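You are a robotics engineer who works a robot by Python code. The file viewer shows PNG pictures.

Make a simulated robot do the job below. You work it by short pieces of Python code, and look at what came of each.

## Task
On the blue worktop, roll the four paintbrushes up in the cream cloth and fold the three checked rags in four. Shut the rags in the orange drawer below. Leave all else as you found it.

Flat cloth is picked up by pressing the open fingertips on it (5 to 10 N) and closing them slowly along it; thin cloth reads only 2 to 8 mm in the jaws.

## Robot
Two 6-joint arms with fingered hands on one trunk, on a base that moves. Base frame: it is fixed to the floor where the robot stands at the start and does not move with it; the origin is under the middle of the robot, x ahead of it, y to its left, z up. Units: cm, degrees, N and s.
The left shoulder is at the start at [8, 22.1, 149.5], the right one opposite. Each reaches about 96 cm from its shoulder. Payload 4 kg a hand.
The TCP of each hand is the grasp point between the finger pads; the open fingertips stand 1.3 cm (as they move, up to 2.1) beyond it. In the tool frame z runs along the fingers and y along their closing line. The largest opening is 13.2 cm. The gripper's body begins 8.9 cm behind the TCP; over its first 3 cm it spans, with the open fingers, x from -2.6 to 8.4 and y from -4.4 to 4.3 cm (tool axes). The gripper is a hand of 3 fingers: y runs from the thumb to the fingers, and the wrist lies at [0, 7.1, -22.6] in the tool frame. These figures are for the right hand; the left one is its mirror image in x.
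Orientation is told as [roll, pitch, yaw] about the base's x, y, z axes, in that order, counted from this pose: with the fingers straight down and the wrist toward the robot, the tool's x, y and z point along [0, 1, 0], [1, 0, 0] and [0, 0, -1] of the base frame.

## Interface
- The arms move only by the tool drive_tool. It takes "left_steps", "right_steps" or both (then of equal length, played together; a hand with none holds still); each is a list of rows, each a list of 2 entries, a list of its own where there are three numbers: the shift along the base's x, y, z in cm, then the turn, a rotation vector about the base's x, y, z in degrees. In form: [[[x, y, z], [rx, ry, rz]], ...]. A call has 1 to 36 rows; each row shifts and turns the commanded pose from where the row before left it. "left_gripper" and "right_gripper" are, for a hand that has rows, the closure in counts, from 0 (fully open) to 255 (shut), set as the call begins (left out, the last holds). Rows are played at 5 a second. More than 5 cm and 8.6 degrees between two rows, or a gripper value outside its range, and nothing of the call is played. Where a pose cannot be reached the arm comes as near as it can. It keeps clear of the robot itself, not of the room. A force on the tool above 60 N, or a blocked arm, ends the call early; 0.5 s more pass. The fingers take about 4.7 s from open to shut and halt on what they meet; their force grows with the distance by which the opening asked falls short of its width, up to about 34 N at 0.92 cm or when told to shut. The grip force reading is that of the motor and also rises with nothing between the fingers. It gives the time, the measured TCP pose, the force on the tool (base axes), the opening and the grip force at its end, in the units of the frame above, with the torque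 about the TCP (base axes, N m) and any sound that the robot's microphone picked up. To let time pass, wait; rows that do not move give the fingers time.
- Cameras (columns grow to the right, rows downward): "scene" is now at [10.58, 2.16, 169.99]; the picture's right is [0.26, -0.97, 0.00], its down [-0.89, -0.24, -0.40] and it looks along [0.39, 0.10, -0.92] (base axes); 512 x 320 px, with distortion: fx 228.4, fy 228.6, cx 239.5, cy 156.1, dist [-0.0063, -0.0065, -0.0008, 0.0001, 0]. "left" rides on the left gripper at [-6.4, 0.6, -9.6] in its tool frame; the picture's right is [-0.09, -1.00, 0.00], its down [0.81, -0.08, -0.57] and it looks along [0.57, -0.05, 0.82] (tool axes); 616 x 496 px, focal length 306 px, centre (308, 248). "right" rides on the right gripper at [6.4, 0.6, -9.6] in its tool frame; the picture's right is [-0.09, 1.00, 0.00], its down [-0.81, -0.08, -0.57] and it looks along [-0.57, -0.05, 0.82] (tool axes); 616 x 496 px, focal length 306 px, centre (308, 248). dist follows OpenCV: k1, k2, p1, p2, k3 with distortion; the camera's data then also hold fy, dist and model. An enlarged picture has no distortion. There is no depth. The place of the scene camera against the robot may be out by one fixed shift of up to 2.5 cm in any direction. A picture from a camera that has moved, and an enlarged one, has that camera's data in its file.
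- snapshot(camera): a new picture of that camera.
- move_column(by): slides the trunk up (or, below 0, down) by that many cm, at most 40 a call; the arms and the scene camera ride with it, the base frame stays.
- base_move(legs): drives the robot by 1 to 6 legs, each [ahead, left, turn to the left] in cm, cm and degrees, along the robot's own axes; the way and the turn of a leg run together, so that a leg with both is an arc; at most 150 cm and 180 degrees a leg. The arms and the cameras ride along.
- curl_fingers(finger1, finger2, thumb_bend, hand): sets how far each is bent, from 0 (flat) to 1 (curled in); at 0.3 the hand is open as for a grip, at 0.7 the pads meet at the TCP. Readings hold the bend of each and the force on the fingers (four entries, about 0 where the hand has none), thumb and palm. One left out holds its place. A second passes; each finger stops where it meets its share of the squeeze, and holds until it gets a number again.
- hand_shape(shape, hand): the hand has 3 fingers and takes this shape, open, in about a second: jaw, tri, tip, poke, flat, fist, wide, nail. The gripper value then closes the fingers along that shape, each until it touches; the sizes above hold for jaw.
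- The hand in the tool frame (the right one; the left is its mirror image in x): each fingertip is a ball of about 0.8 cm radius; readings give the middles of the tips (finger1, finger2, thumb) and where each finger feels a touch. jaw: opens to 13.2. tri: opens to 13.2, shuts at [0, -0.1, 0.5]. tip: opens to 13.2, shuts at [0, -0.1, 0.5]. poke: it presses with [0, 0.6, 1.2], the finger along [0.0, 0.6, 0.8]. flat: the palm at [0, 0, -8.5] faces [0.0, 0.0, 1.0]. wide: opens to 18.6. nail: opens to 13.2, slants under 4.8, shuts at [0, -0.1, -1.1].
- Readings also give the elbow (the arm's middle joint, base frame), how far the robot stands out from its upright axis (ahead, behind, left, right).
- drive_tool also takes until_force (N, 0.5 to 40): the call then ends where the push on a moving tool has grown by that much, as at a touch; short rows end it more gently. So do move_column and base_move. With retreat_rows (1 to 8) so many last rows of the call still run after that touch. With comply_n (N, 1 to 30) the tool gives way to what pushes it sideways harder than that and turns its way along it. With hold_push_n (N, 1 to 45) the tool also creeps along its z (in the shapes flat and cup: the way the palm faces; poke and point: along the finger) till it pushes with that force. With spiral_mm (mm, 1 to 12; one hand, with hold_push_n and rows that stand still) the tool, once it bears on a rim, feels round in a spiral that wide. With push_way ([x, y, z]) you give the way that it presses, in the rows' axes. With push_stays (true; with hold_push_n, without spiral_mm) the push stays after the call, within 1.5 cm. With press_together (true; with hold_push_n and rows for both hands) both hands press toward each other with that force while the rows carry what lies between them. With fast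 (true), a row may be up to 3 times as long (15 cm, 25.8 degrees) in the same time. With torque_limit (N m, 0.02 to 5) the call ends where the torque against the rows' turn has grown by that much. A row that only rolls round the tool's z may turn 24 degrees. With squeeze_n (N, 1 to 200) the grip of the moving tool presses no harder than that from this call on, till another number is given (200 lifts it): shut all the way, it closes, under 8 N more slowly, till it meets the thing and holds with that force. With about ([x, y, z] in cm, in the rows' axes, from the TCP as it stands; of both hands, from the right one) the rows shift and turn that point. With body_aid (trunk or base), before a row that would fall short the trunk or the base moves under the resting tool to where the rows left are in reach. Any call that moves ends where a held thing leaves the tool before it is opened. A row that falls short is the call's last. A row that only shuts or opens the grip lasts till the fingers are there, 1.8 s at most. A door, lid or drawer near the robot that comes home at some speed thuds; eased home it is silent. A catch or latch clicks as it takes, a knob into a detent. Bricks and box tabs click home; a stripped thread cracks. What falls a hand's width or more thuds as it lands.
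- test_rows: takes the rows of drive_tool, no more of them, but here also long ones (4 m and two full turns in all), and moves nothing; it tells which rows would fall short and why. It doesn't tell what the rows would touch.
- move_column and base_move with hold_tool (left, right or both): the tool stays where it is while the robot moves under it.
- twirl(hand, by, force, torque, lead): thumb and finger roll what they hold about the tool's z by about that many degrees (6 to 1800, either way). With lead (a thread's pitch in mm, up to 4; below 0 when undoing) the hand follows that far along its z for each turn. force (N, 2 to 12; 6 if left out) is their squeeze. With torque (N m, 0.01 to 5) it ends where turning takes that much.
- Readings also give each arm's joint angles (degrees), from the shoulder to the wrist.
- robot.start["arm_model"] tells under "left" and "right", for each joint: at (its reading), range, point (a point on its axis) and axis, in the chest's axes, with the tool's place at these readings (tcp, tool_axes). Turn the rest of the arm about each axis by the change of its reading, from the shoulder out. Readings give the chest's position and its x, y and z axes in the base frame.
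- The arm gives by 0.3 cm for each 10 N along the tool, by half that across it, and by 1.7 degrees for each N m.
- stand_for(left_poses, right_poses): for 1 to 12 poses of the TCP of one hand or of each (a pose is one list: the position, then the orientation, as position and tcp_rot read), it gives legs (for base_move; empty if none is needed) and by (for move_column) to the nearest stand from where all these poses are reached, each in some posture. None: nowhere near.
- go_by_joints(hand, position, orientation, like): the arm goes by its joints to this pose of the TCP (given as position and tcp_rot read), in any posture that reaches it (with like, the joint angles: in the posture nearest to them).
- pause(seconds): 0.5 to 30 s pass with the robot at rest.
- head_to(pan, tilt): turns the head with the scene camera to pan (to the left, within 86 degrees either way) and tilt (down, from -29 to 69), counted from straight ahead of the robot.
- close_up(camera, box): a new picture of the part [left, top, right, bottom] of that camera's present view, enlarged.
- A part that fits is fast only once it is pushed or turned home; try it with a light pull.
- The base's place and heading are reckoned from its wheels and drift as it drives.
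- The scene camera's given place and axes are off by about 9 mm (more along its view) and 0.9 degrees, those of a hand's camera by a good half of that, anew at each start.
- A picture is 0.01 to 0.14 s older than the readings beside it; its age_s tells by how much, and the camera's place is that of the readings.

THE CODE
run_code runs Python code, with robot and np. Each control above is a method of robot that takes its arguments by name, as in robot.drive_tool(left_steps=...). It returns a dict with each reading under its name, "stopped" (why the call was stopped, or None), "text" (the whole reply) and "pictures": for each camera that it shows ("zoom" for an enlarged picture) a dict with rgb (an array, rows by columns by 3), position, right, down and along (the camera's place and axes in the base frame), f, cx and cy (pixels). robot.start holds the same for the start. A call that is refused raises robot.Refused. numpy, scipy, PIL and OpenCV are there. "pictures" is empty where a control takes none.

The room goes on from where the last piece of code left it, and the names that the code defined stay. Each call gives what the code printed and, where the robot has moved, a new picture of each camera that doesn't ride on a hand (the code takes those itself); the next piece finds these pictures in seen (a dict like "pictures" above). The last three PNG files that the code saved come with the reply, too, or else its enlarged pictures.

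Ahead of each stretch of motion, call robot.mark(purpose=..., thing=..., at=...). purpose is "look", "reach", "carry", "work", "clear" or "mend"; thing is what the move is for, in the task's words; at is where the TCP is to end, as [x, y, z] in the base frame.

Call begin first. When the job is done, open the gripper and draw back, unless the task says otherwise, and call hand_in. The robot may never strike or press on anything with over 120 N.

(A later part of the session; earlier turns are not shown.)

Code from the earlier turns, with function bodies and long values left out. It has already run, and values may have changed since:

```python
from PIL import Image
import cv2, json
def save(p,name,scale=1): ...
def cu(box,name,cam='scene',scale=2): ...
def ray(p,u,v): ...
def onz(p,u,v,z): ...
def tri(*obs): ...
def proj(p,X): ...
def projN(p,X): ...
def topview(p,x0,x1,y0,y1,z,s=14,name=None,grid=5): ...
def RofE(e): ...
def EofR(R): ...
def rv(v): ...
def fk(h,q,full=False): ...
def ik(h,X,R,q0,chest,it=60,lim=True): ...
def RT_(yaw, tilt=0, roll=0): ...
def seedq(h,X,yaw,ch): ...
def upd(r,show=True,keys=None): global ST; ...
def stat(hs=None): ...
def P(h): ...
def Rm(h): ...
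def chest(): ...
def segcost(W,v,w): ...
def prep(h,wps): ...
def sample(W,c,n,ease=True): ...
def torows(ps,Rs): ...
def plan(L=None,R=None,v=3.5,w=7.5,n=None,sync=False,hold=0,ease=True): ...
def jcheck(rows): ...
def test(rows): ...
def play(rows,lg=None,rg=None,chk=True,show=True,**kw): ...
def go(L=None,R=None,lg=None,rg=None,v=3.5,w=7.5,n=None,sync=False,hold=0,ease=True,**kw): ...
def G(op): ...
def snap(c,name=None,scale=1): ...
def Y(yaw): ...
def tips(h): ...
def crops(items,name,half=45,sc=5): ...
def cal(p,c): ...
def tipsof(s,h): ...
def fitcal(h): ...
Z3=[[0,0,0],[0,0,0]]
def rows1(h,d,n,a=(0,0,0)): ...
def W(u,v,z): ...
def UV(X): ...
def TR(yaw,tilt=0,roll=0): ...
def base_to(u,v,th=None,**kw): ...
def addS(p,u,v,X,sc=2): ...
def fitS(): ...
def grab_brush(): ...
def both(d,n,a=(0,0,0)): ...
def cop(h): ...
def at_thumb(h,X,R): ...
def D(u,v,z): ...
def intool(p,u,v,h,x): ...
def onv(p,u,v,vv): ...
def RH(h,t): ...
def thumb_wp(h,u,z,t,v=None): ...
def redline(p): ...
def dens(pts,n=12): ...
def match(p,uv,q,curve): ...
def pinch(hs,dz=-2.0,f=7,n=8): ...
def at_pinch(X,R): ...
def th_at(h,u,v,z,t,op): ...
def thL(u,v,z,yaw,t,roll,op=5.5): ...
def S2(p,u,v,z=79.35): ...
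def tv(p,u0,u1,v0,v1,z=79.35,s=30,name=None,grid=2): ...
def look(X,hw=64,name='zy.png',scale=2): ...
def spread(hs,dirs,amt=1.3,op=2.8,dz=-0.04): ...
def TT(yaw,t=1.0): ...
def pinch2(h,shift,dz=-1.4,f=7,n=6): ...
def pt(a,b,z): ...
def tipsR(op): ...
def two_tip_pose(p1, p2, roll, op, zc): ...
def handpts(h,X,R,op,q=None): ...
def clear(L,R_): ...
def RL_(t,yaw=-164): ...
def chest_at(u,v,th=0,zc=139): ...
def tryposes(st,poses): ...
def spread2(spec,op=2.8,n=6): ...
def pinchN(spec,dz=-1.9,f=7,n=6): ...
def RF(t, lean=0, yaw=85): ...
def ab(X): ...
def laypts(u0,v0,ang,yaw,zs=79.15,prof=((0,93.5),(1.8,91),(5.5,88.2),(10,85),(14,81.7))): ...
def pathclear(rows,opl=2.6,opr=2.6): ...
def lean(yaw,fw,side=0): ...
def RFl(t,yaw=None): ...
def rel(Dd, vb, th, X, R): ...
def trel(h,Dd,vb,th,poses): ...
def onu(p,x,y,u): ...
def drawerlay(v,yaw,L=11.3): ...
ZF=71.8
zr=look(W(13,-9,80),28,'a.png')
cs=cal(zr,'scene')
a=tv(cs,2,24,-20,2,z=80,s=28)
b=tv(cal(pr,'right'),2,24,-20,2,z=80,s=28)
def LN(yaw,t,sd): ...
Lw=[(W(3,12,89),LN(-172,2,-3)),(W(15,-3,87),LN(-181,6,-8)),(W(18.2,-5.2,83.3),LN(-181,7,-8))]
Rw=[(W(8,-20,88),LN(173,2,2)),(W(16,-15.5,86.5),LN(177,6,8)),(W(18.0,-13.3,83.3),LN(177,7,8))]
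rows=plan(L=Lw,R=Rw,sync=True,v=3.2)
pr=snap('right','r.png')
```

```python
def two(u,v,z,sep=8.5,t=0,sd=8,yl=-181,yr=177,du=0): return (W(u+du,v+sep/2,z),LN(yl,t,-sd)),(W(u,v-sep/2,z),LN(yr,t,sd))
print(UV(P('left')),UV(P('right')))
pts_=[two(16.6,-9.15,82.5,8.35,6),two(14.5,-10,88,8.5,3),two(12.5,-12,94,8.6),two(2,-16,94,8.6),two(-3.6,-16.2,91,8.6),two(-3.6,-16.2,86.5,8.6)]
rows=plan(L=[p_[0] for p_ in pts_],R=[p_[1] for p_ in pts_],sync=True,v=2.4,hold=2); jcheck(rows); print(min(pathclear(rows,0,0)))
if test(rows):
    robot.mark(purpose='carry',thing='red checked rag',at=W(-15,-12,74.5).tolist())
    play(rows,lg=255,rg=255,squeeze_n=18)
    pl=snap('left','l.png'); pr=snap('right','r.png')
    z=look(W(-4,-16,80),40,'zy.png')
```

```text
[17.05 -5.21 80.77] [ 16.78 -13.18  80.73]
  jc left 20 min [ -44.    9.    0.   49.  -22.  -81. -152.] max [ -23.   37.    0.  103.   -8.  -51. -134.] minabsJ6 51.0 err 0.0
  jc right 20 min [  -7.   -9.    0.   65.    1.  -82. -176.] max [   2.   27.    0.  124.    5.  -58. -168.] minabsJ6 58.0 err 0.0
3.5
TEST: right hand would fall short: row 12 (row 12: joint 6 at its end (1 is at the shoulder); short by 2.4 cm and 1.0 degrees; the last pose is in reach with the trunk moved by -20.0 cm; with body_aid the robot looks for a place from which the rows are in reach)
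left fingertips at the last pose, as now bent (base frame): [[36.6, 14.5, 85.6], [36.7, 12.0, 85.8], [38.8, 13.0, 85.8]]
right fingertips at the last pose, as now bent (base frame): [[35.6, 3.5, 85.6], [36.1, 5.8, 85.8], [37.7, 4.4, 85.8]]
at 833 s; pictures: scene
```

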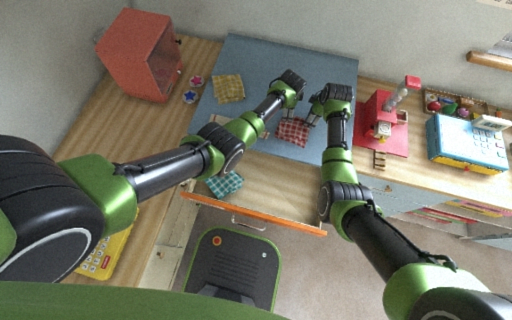

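```python
pts_=[two(16.6,-9.15,82.5,8.35,6),two(14.5,-10,88,8.5,3,yr=175),two(12.5,-12,94,8.6,yr=172),two(2,-16,94,8.6,yr=170),two(-3.6,-16.2,91,8.6,yr=170),two(-3.6,-16.2,86.5,8.6,yr=170)]
rows=plan(L=[p_[0] for p_ in pts_],R=[p_[1] for p_ in pts_],sync=True,v=2.4,hold=2); jcheck(rows); print(min(pathclear(rows,0,0)))
if test(rows):
    play(rows,lg=255,rg=255,squeeze_n=18)
    pl=snap('left','l.png'); pr=snap('right','r.png')
    z=look(W(-4,-16,80),40,'zy.png')
```

```text
jc left 20 min [ -44.    9.    0.   49.  -22.  -81. -152.] max [ -23.   37.    0.  103.   -8.  -51. -134.] minabsJ6 51.0 err 0.0
  jc right 20 min [  -7.   -9.    0.   65.   -2.  -82. -168.] max [  -0.   27.    0.  124.    1.  -58. -165.] minabsJ6 58.0 err 0.0
2.8
t837.4 L p[37.33, 12.86, 86.28] r[8.5, -0.2, 173.4] F[-0.2, -9.1, 1.1] op0.28 gf17.6 ff[0.0, 0.0, 0.1, 0.0, 0.0, 0.1] q[-44, 9, 0, 97, -22, -72, -133]
t837.4 R p[36.64, 4.66, 86.17] r[-8.1, -1.6, 164.6] F[0.5, 8.3, 0.9] op0.11 gf18.4 ff[0.0, 0.1, 0.0, 0.1, 0.0, 0.0] q[0, -9, 0, 118, 0, -70, -167]
  > left joints allow a turn about the tool's z of: [30.0, -70.0]
  > right joints allow a turn about the tool's z of: [80.0, 0.0]
at 838 s; pictures: scene, l.png, r.png, zy.png
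```

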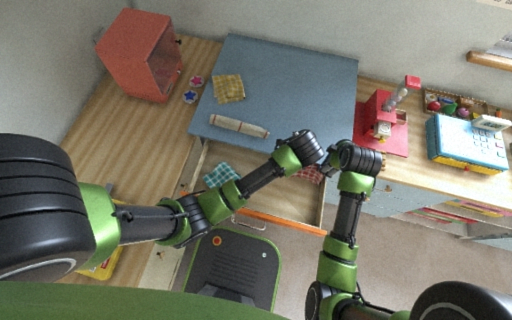

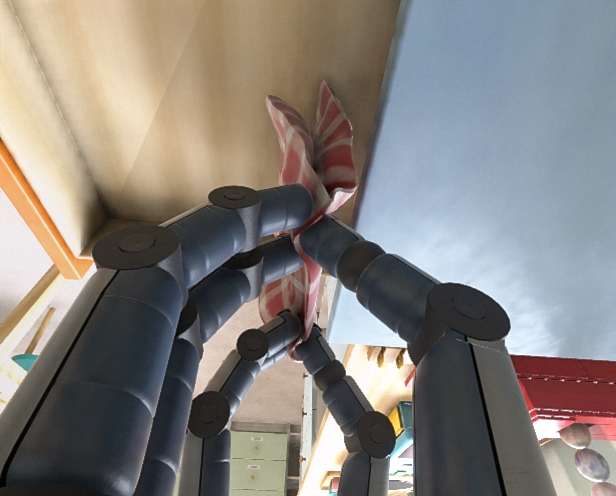

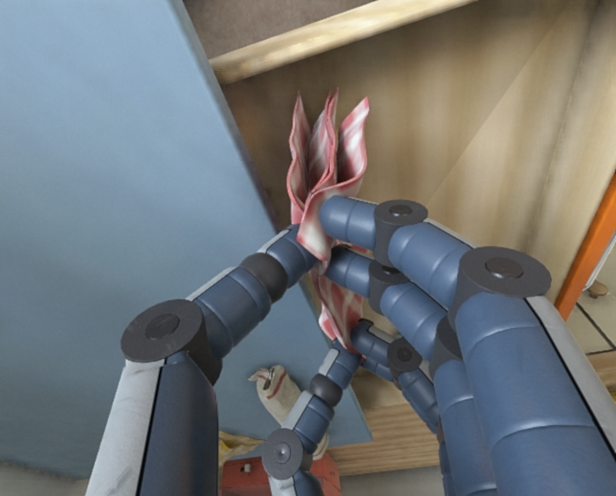

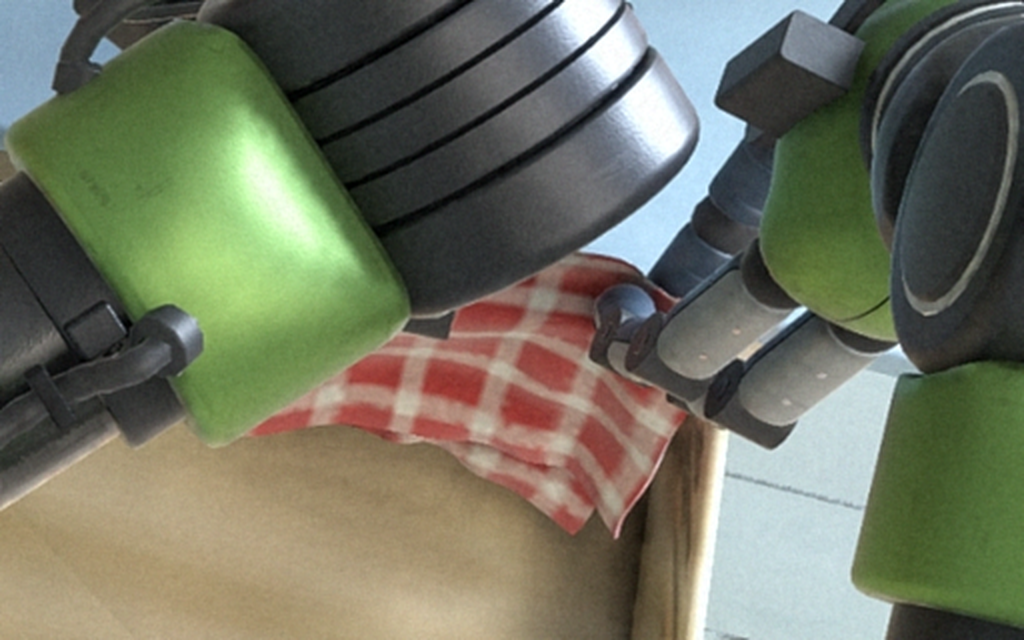

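```python
def two2(u,v,z,sep,fw=0,yl=-181,yr=172):
    return (W(u,v+sep/2,z),rv(D(0,-1,0)*fw)@LN(yl,0,-8)),(W(u,v-sep/2,z),rv(D(0,-1,0)*fw)@LN(yr,0,8.5))
pts_=[two2(-8,-16.0,86.5,7.9),two2(-19.5,-16,86,7.8),two2(-20.6,-16,83,7.8),two2(-18.3,-16,81.0,7.8),two2(-14.6,-16,79,7.8,2),two2(-11,-16,76.7,7.8,6),two2(-8.1,-16,ZF+2.75,7.8,10)]
rows=plan(L=[p_[0] for p_ in pts_],R=[p_[1] for p_ in pts_],sync=True,v=1.7,hold=1); jcheck(rows); print(min(pathclear(rows,0,0)))
if test(rows):
    robot.mark(purpose='carry',thing='red checked rag',at=pts_[-1][0][0].tolist())
    play(rows)
    pl=snap('left','l.png'); pr=snap('right','r.png')
```

```text
jc left 24 min [ -64.   -6.    0.   85.  -42.  -82. -133.] max [ -45.    9.    0.  113.  -22.  -53. -110.] minabsJ6 53.0 err 0.0
  jc right 24 min [  -1.  -37.    0.  106.   -0.  -70. -170.] max [  -0.  -10.    0.  135.    2.  -35. -167.] minabsJ6 35.0 err 0.0
2.4
t843.5 L p[33.13, 13.45, 74.56] r[7.7, 10.3, 173.6] F[-0.2, -5.3, 1.4] op0.27 gf18.2 ff[0.1, 0.0, 0.0, 0.1, 0.0, 0.0] q[-53, 1, 0, 85, -43, -53, -110]
t843.5 R p[32.34, 5.42, 74.56] r[-9.8, 8.5, 166.5] F[-0.7, 4.6, 0.5] op0.11 gf18.0 ff[0.0, 0.0, 0.0, 0.1, 0.0, 0.1] q[0, -22, 0, 106, 3, -35, -171]
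  > left joints allow a turn about the tool's z of: [40.0, -50.0]
  > right joints allow a turn about the tool's z of: [140.0, 0.0]
at 844 s; pictures: scene, l.png, r.png
```

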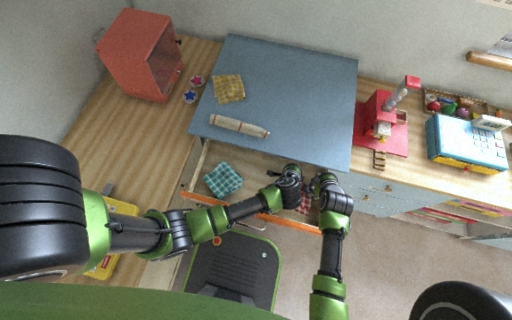

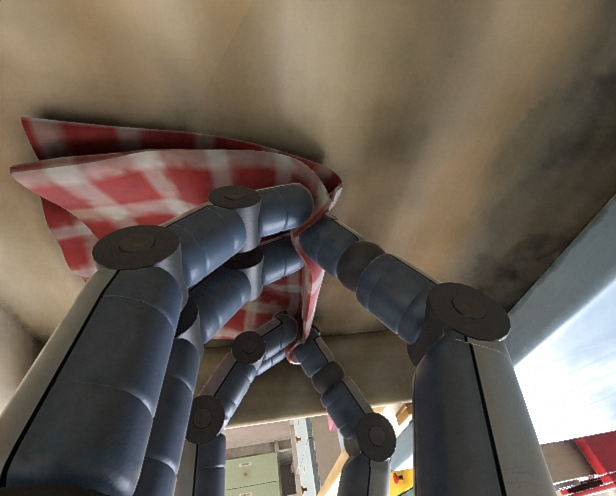

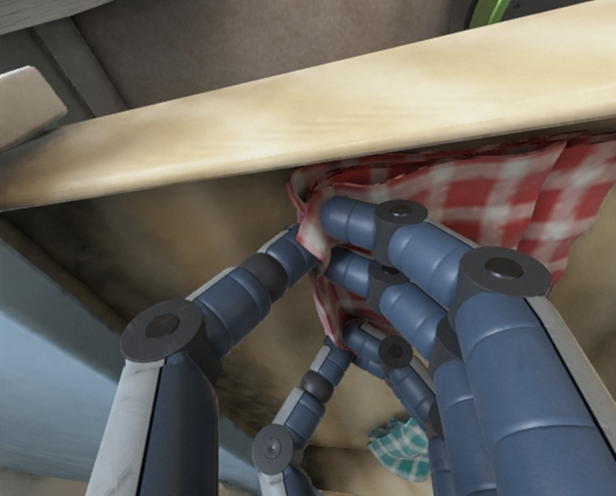

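```python
zg1=cu([355,405,445,490],'a.png','right',1.7)
robot.mark(purpose='clear',thing='red checked rag',at=W(-8,-12,83).tolist())
play({h:[Z3]+rows1(h,D(2.0,0,.4),6)[h] for h in ('left','right')},lg=G(2.6),rg=G(2.6))
pts_=[two2(-6.6,-16,78.5,8,10),two2(-8,-16,82,9,6)]
rows=plan(L=[p_[0] for p_ in pts_]+[(W(-11,4,85),TR(-175))],R=[p_[1] for p_ in pts_]+[(W(-10,-16,84.5),TR(174))],sync=True,v=2.6); print(min(pathclear(rows)))
play(rows)
pl=snap('left','l.png'); pr=snap('right','r.png')
```

```text
t847.0 L p[35.16, 13.45, 74.93] r[7.7, 10.2, 173.6] F[0.6, -0.2, 1.2] op2.6 gf0.0 ff[0.1, 0.0, 0.0, 0.0, 0.0, 0.0] q[-51, 3, 0, 84, -41, -52, -112]
t847.0 R p[34.31, 5.09, 75.03] r[-9.7, 8.6, 166.4] F[-0.8, -0.2, 0.2] op2.72 gf0.0 ff[0.0, 0.0, 0.0, 0.0, 0.0, 0.0] q[0, -19, 0, 105, 3, -36, -171]
  > left joints allow a turn about the tool's z of: [30.0, -50.0]
  > right joints allow a turn about the tool's z of: [130.0, 0.0]
2.6
t849.9 L p[31.76, 29.61, 85.01] r[0.0, 0.1, 179.2] F[0.5, -0.5, 0.8] op2.59 gf0.1 ff[0.0, 0.0, 0.0, 0.1, 0.0, 0.0] q[-38, -11, 0, 118, -27, -76, -138]
t849.9 R p[30.87, 9.58, 84.57] r[0.1, 0.2, 168.3] F[0.5, -0.8, -0.4] op2.72 gf0.1 ff[0.0, 0.2, 0.0, 0.0, 0.0, 0.1] q[-16, -18, 0, 123, -15, -67, -157]
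  > left joints allow a turn about the tool's z of: [20.0, -60.0]
  > right joints allow a turn about the tool's z of: [80.0, -10.0]
at 850 s; pictures: scene, a.png, l.png, r.png
```

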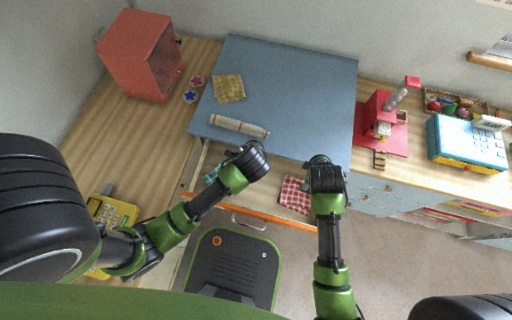

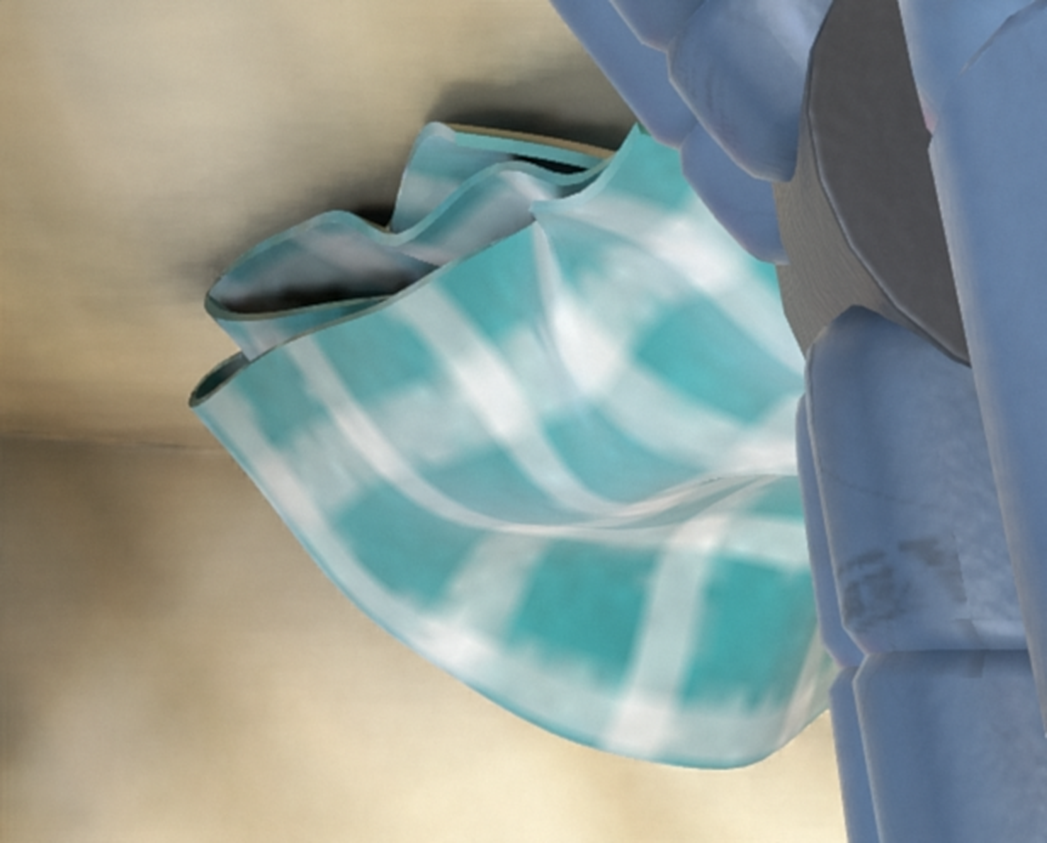

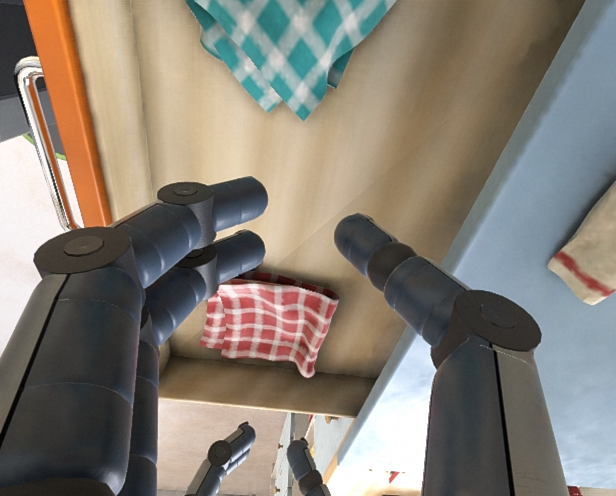

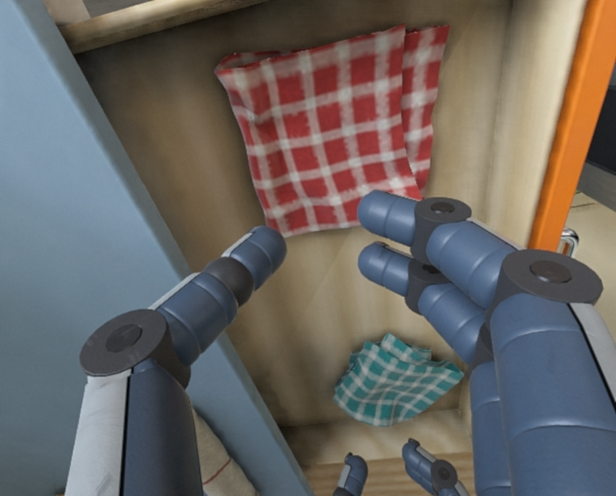

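```python
zg=cu([325,322,475,436],'a.png','right',1.7)
zl=cu([180,0,400,135],'b.png','left',1.6)
a=tv(cal(zl,'left'),-22,-6,2,16,z=72.4,s=40,grid=1,name='tv.png')
```

```text
at 850 s; pictures: a.png, b.png, tv.png
```

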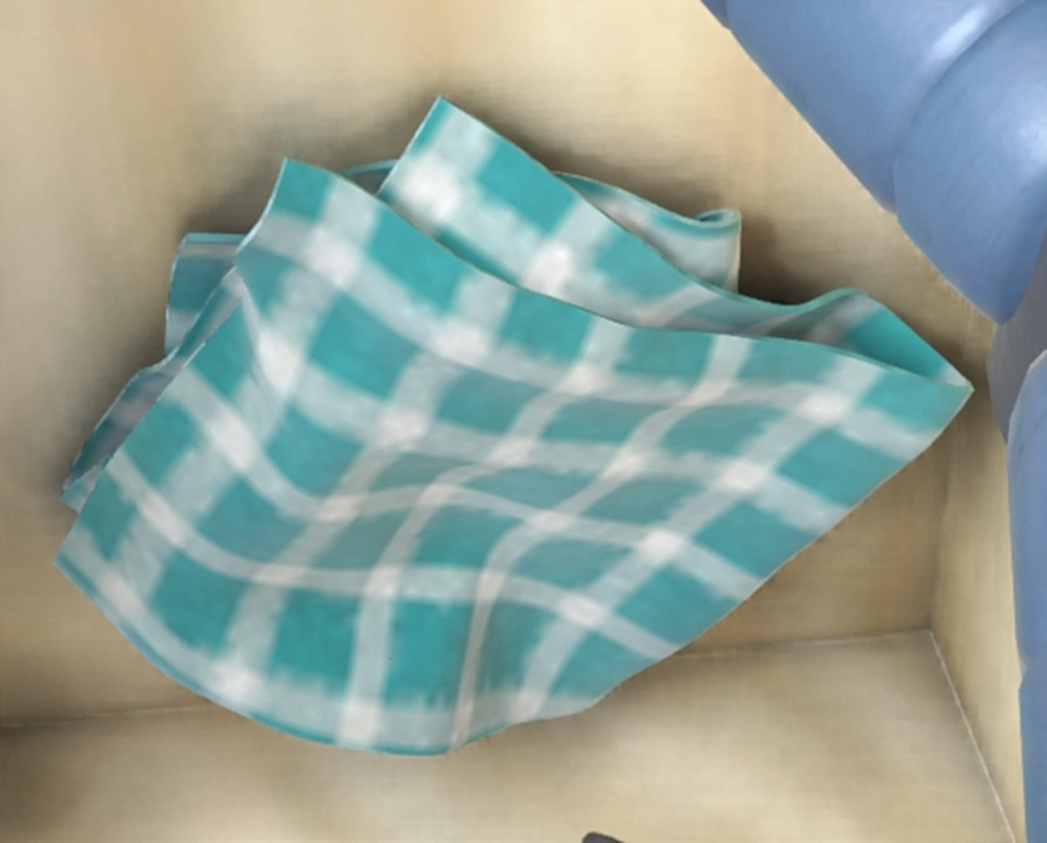

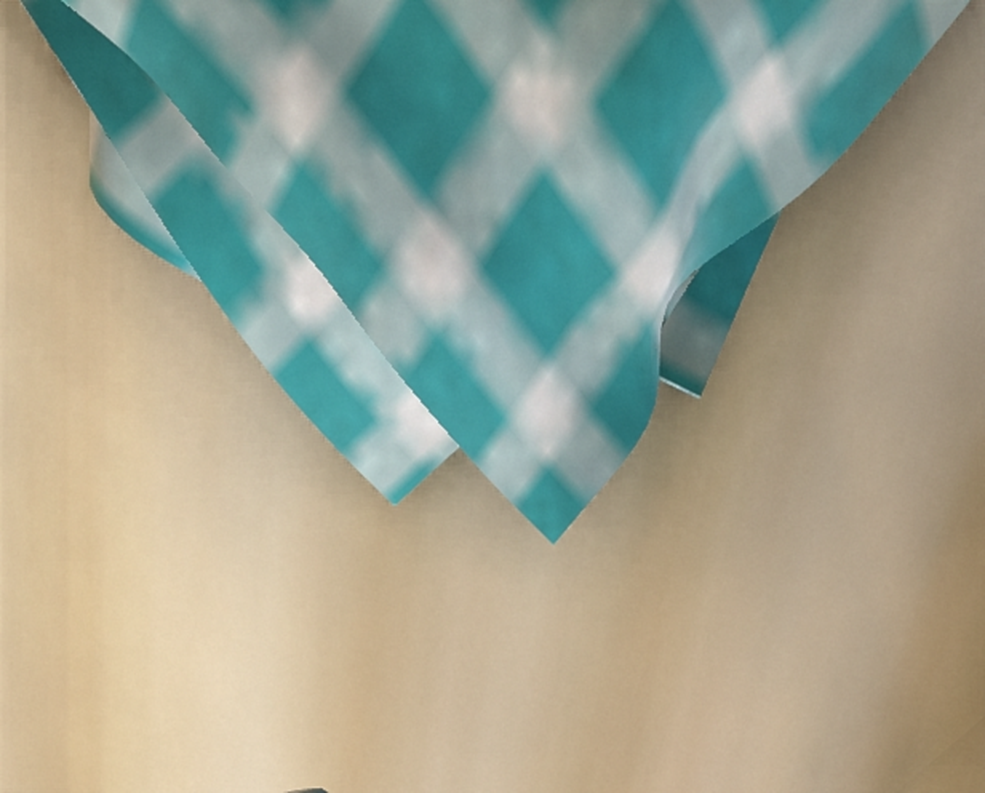

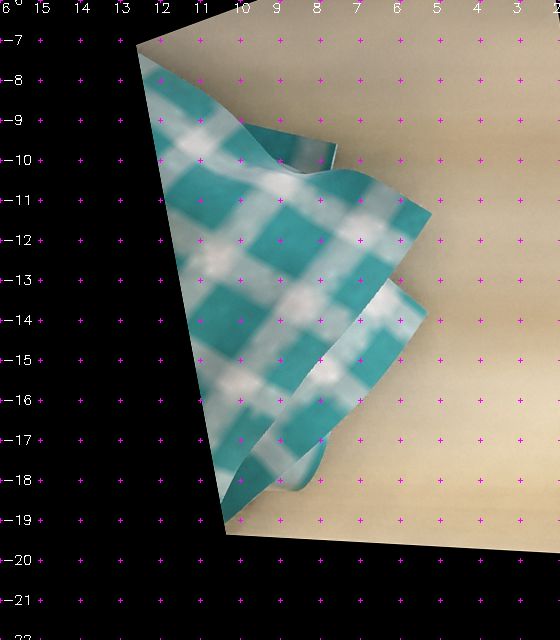

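```python
rows=plan(L=[(W(-12.4,8.3,80),TT(-192,1)),(W(-12.9,9.05,75.6),TT(-199,1))],v=2.2); jcheck(rows)
if test(rows):
    robot.mark(purpose='mend',thing='green checked rag',at=W(-12.9,9.05,73.5).tolist())
    play(rows,lg=G(2.6))
    pl=snap('left','l.png')
    im=tv(cal(pl,'left'),-20,-6,2,16,z=72.7,s=44,grid=1)
    for t_ in tips('left'):
        q=UV(t_); cv2.circle(im,(int((16-q[1])*44),int((-6-q[0])*44)),35,(255,0,0),2); print(q)
    Image.fromarray(im).save('tv.png')
```

```text
jc left 8 min [ -36.  -19.    0.  109.  -25.  -74. -173.] max [ -25.  -12.    0.  118.   -4.  -51. -141.] minabsJ6 51.0 err 0.0
t852.1 L p[30.33, 34.8, 75.57] r[-0.4, -1.1, 155.6] F[0.7, 0.3, 1.4] op2.59 gf0.1 ff[0.0, 0.0, 0.0, 0.0, 0.0, 0.0] q[-26, -20, 0, 109, -6, -51, -171]
  > left joints allow a turn about the tool's z of: [0.0, -110.0]
[-14.52  10.85  75.14]
[-15.42   8.69  75.17]
[-10.81   8.33  75.19]
at 852 s; pictures: scene, l.png, tv.png
```

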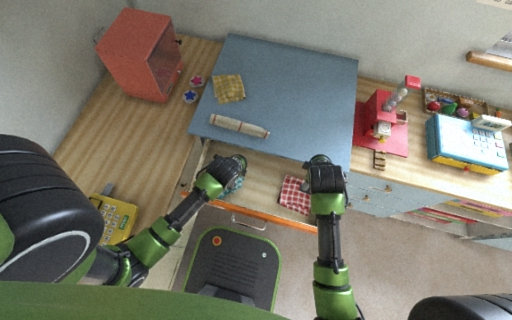

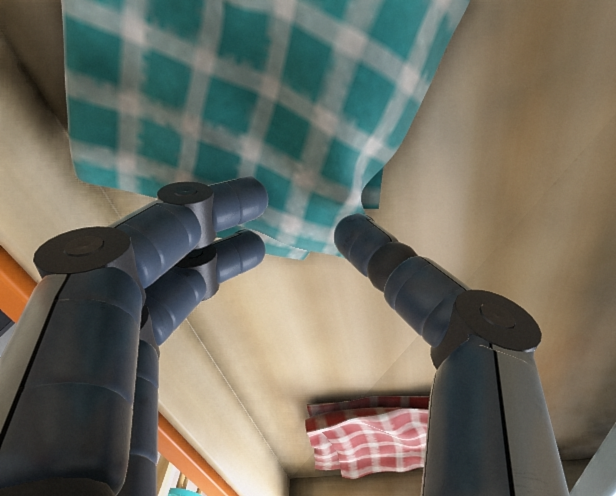

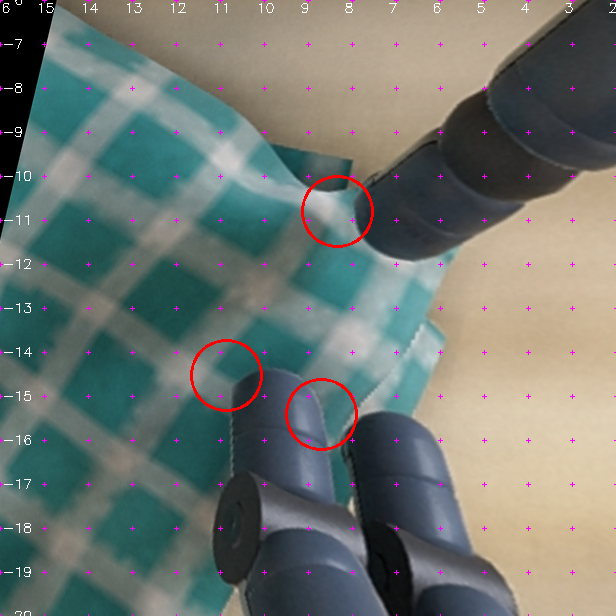

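```python
play(rows1('left',D(-.1,0,-1.0),2),show=False)
pinch2('left',D(0,0,0),dz=-1.7,f=6)
pl=snap('left','l.png')
```

```text
> left joints allow a turn about the tool's z of: [0.0, -110.0]
STOPPED: stopped in row 4 (left hand): the force on the tool changed by as much as was asked; the commanded pose now lies on the row's line, as far along as the tool got
  > left joints allow a turn about the tool's z of: [0.0, -120.0]
  > stopped in row 4 (left hand): the force on the tool changed by as much as was asked; the commanded pose now lies on the row's line, as far along as the tool got
  > left joints allow a turn about the tool's z of: [0.0, -120.0]
cop (array([-0.09, -0.11,  5.8 ]), array([-4.42, -0.58])) [array([-14.61,  10.87,  72.85]), array([-15.37,   8.7 ,  72.78]), array([-10.89,   8.36,  72.89])]
t859.0 L p[30.27, 34.8, 73.29] r[-0.4, -1.0, 155.6] F[0.6, -0.7, 6.3] op0.0 gf7.6 ff[0.0, 0.0, 0.0, 0.0, 0.0, 0.0] q[-26, -19, 0, 105, -6, -47, -171]
  > left joints allow a turn about the tool's z of: [0.0, -120.0]
at 859 s; pictures: scene, l.png
```

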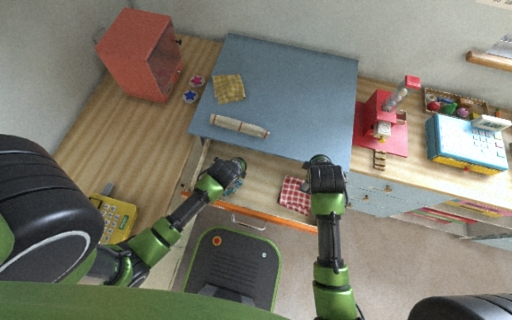

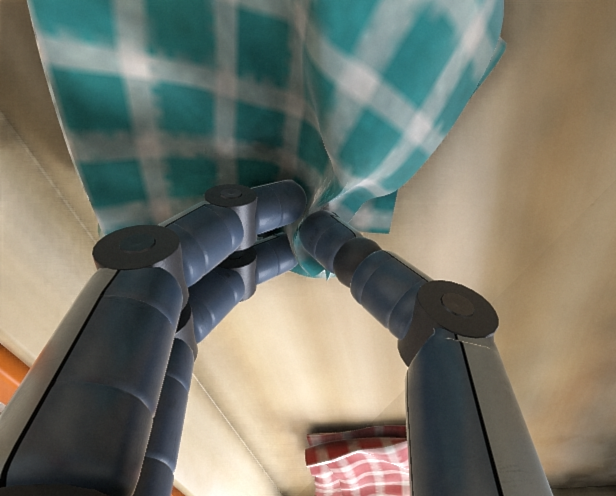

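```python
rows=plan(L=[(W(-13,10,76.5),TR(-197)),(W(-13,14.5,81),TR(-190)),(W(-12.5,19,83.5),TR(-182))],R=[(W(-10.5,-13,84),TR(177)),(W(-11.5,-7,82.5),TR(184)),(W(-12,-1,80.5),TR(192))],sync=True,v=2.2)
jcheck(rows); print(min(pathclear(rows,0,2.6)))
if test(rows):
    robot.mark(purpose='mend',thing='green checked rag',at=W(-12.5,19,83.5).tolist())
    play(rows,lg=255,rg=G(2.6),squeeze_n=20)
    pl=snap('left','l.png'); pr=snap('right','r.png')
    z=look(W(-13,10,76),40,'zy.png')
```

```text
jc left 10 min [ -25.  -24.    0.  106.   -6.  -61. -175.] max [  -6.  -19.    0.  125.   -3.  -48. -171.] minabsJ6 48.0 err 0.0
  jc right 10 min [ -40.  -18.    0.  110.  -20.  -67. -156.] max [ -17.  -11.    0.  122.  -16.  -64. -148.] minabsJ6 64.0 err 0.0
10.9
TEST: left hand would fall short: row 9 (row 9: joint 6 at its end (1 is at the shoulder); short by 1.5 cm and 2.0 degrees; the last pose is in reach with the trunk moved by 10.0 cm; with body_aid the robot looks for a place from which the rows are in reach)
left fingertips at the last pose, as now bent (base frame): [[31.2, 45.9, 82.7], [30.9, 43.6, 82.7], [32.5, 44.6, 82.9]]
right fingertips at the last pose, as now bent (base frame): [[28.4, 23.3, 80.0], [28.1, 25.7, 80.0], [32.6, 25.0, 80.1]]
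at 859 s; pictures: scene
```

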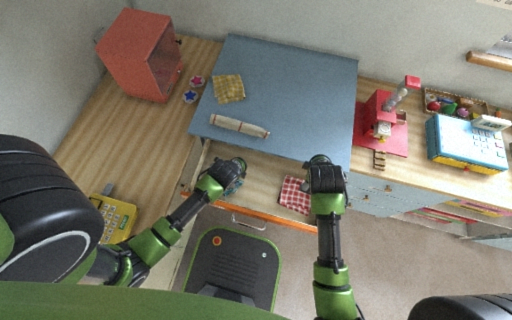

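```python
rows=plan(L=[(W(-13,10,76.5),TR(-195)),(W(-13,14.5,81),TR(-185)),(W(-12.5,19,83.5),TR(-176))],R=[(W(-10.5,-13,84),TR(177)),(W(-11.5,-7,82.5),TR(184)),(W(-12,-1,80.5),TR(192))],sync=True,v=2.2)
jcheck(rows)
if test(rows):
    play(rows,lg=255,rg=G(2.6),squeeze_n=20)
    pl=snap('left','l.png'); pr=snap('right','r.png')
    z=look(W(-13,10,76),40,'zy.png')
```

```text
jc left 10 min [ -25.  -23.    0.  106.   -9.  -62. -171.] max [  -8.  -19.    0.  124.   -6.  -48. -166.] minabsJ6 48.0 err 0.0
  jc right 10 min [ -40.  -18.    0.  110.  -20.  -67. -156.] max [ -17.  -11.    0.  122.  -16.  -64. -148.] minabsJ6 64.0 err 0.0
t861.5 L p[31.76, 44.68, 83.35] r[0.3, 0.1, 178.4] F[0.1, 0.1, 0.8] op0.0 gf19.9 ff[0.1, 0.1, 0.0, 0.0, 0.1, 0.1] q[-8, -24, 0, 125, -9, -62, -166]
t861.5 R p[30.32, 24.78, 80.53] r[0.0, -0.2, -173.6] F[0.4, -1.5, 0.3] op2.72 gf0.0 ff[0.0, 0.1, 0.0, 0.0, 0.0, 0.0] q[-40, -12, 0, 111, -20, -64, -148]
  > left joints allow a turn about the tool's z of: [0.0, -90.0]
  > right joints allow a turn about the tool's z of: [80.0, -10.0]
at 862 s; pictures: scene, l.png, r.png, zy.png
```

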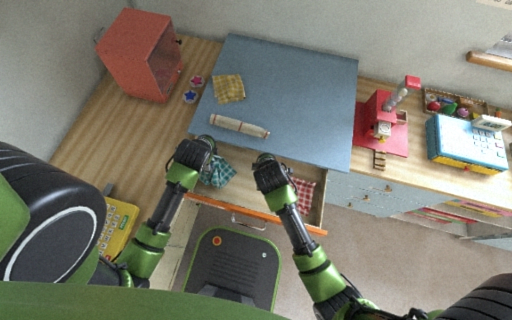

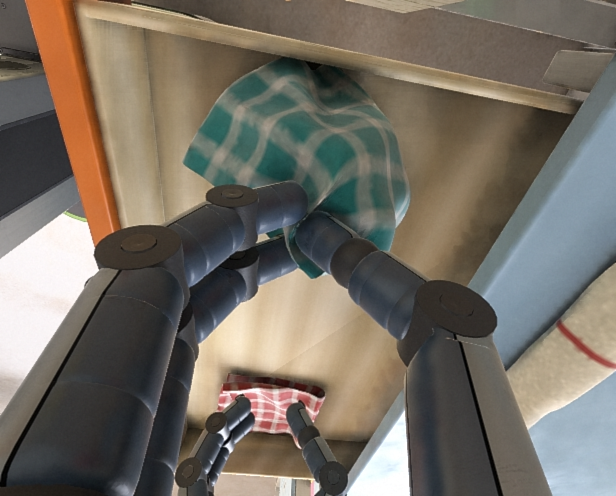

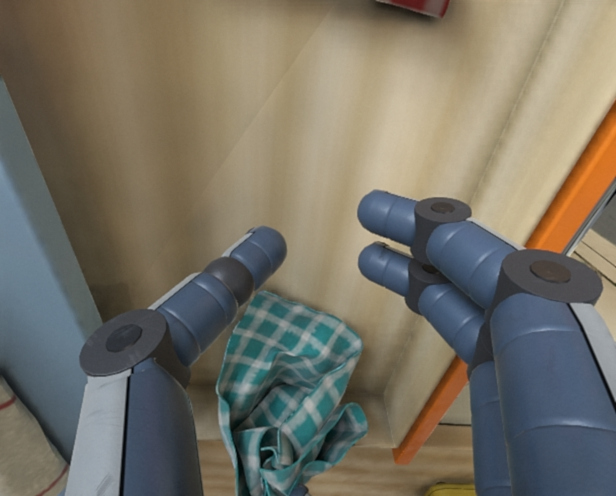

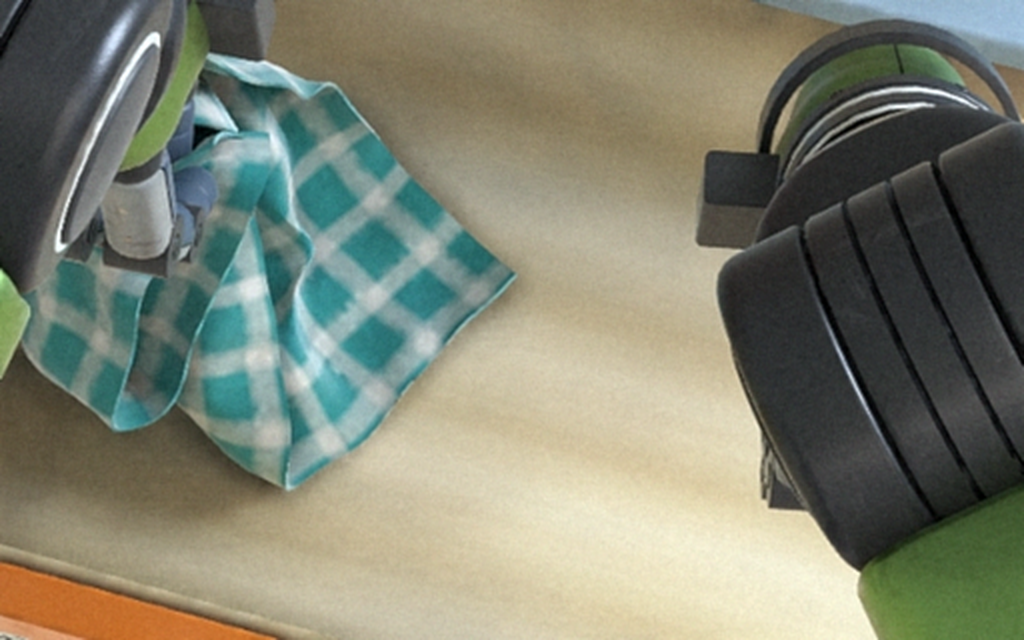

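```python
zg=cu([190,280,400,496],'a.png','right',1.8)
z3=look(W(-13,15,79),22,'b.png')
```

```text
at 862 s; pictures: a.png, b.png
```

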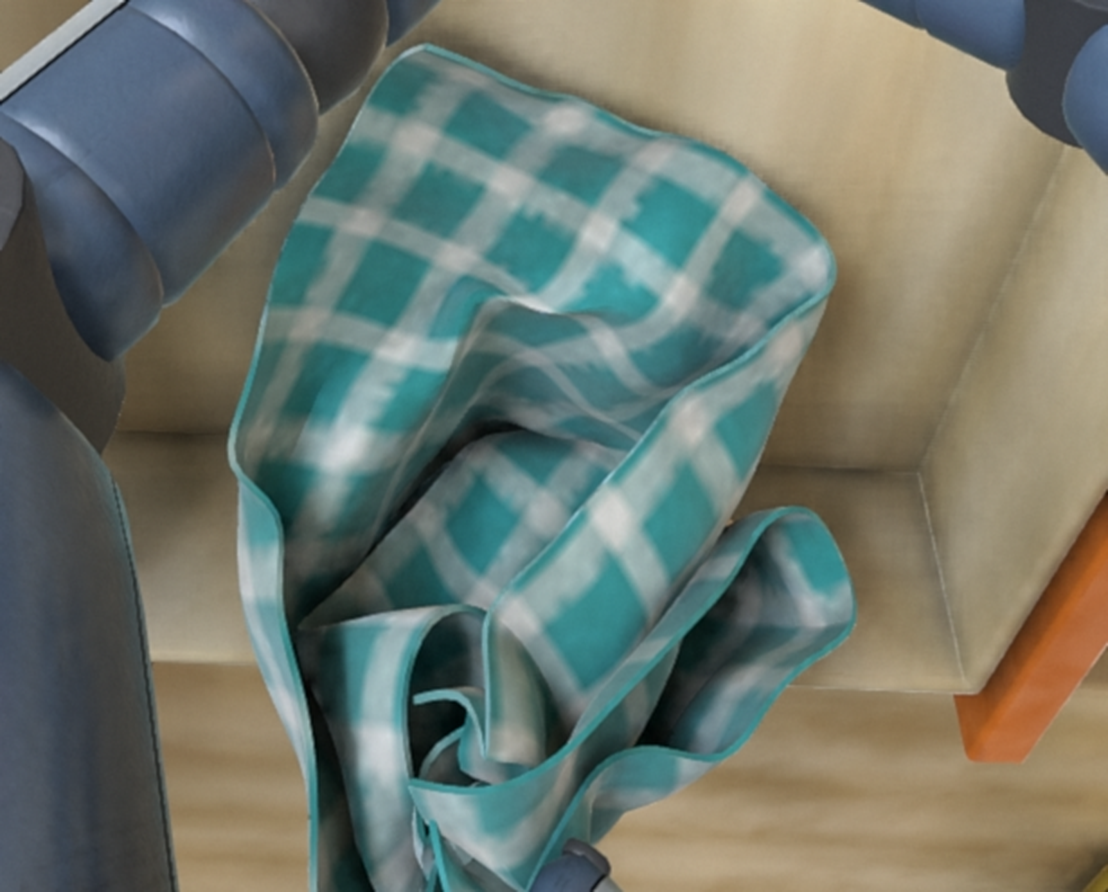

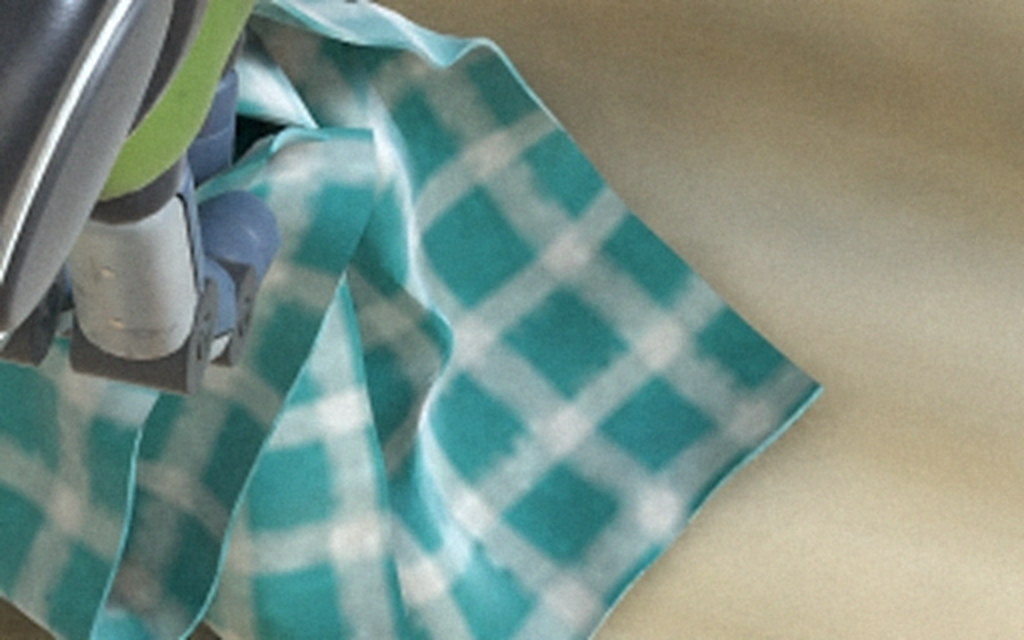

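```python
a=tv(cal(zg,'right'),-22,-4,4,20,z=72.0,s=34); b=tv(cal(z,'scene'),-22,-4,4,20,z=72.1,s=34)
Image.fromarray(np.hstack([a,b])).save('tv.png')
print(UV(tri((cal(zg,'right'),425/1.8,45/1.8),(cal(z,'scene'),516/2,274/2))[0]))
```

```text
[-9.11  9.18 72.43]
at 862 s; pictures: tv.png
```

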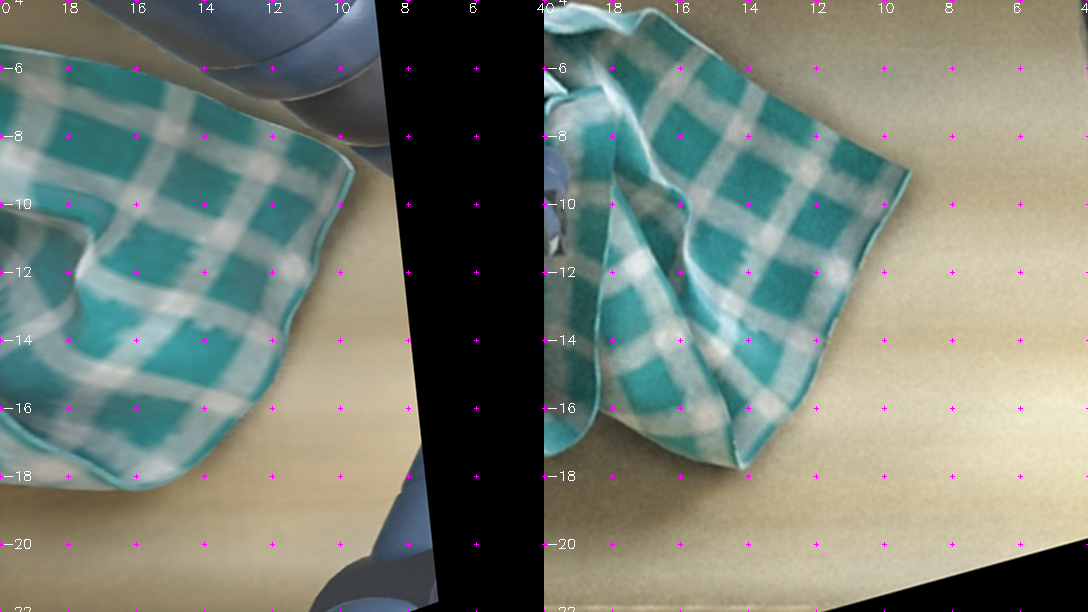

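```python
robot.mark(purpose='clear',thing='green checked rag',at=W(-6,28,92).tolist())
go(L=[(W(-12.5,20.7,80),TR(-172))],v=1.8,show=False)
play({'left':[Z3]+rows1('left',D(0,.8,1.0),4)['left']},lg=G(3.0),show=False)
rows=plan(L=[(W(-11,24,87),TR(-168)),(W(-6,28,92),TR(-160)),(W(-5,28.5,92),TR(-160))],R=[(W(-11.5,1,80.3),TR(185)),(W(-11,7,78.5),TR(168)),(W(-10.6,11.5,76),TT(153,1))],sync=True,v=2.8)
jcheck(rows); print(min(pathclear(rows)))
if test(rows):
    robot.mark(purpose='mend',thing='green checked rag',at=W(-10.6,12.3,73.2).tolist())
    play(rows)
    pr=snap('right','r.png')
    im=tv(cal(pr,'right'),-18,-4,5,19,z=72.0,s=44,grid=1)
    for t_ in tips('right'):
        q=UV(t_); cv2.circle(im,(int((19-q[1])*44),int((-4-q[0])*44)),35,(255,0,0),2); print(q)
    Image.fromarray(im).save('tv.png')
```

```text
> left joints allow a turn about the tool's z of: [0.0, -90.0]
  > left joints allow a turn about the tool's z of: [0.0, -90.0]
  jc left 10 min [  -3.  -23.    0.  122.   -8.  -80. -170.] max [   8.   -7.    0.  129.   -7.  -60. -167.] minabsJ6 60.0 err 0.0
  jc right 10 min [ -55.  -11.    0.   78.  -39.  -84. -147.] max [-41.  11.   0. 110. -20. -65. -96.] minabsJ6 65.0 err 0.0
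6.1
t868.5 L p[40.18, 53.33, 92.04] r[0.0, 0.0, -165.5] F[0.3, 0.1, 1.3] op2.91 gf0.0 ff[0.0, 0.0, 0.0, 0.1, 0.0, 0.0] q[8, -8, 0, 127, -8, -80, -169]
t868.5 R p[32.94, 36.98, 75.99] r[0.3, -0.5, 147.7] F[-0.3, -1.1, -0.2] op2.72 gf0.0 ff[0.1, 0.0, 0.0, 0.0, 0.0, 0.0] q[-56, 10, 0, 79, -39, -85, -96]
  > left joints allow a turn about the tool's z of: [0.0, -70.0]
  > right joints allow a turn about the tool's z of: [60.0, -60.0]
[-12.98  11.32  75.44]
[-11.91  13.47  75.47]
[-8.51 10.44 75.57]
at 868 s; pictures: scene, r.png, tv.png
```

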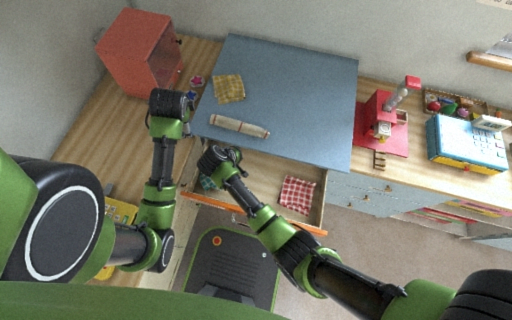

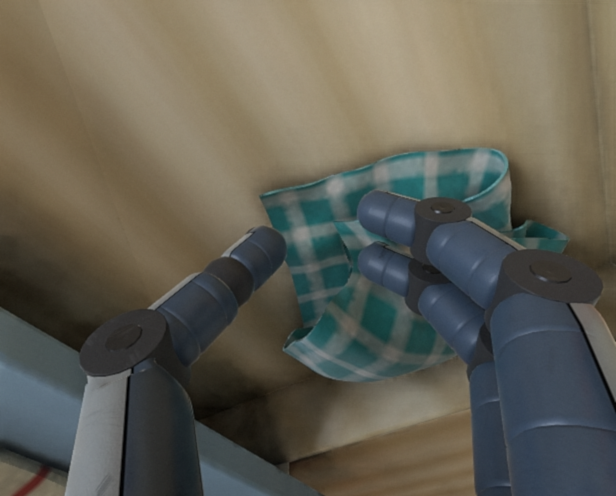

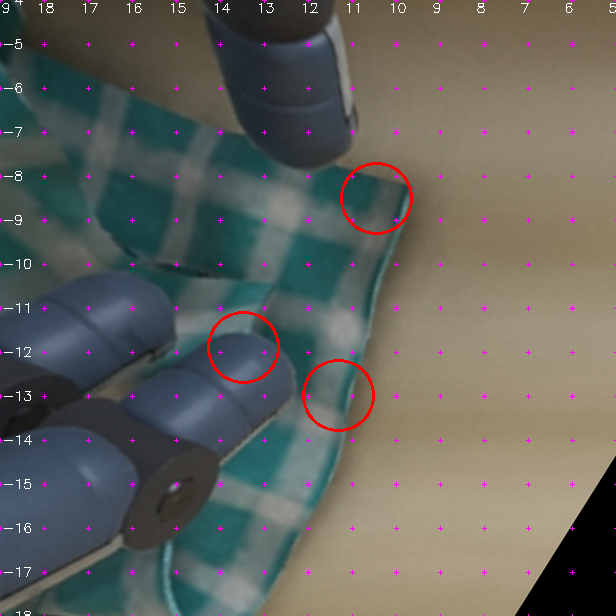

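```python
zg=cu([240,130,580,400],'a.png','right',1.7)
pl=snap('left','l.png')
c=cal(pl,'left'); q=proj(c,W(-13,15,74)); print(q)
zl=cu([max(0,int(q[0])-110),max(0,int(q[1])-90),int(q[0])+110,int(q[1])+90],'b.png','left',1.7)
```

```text
[178.62 209.68]
at 868 s; pictures: a.png, l.png, b.png
```

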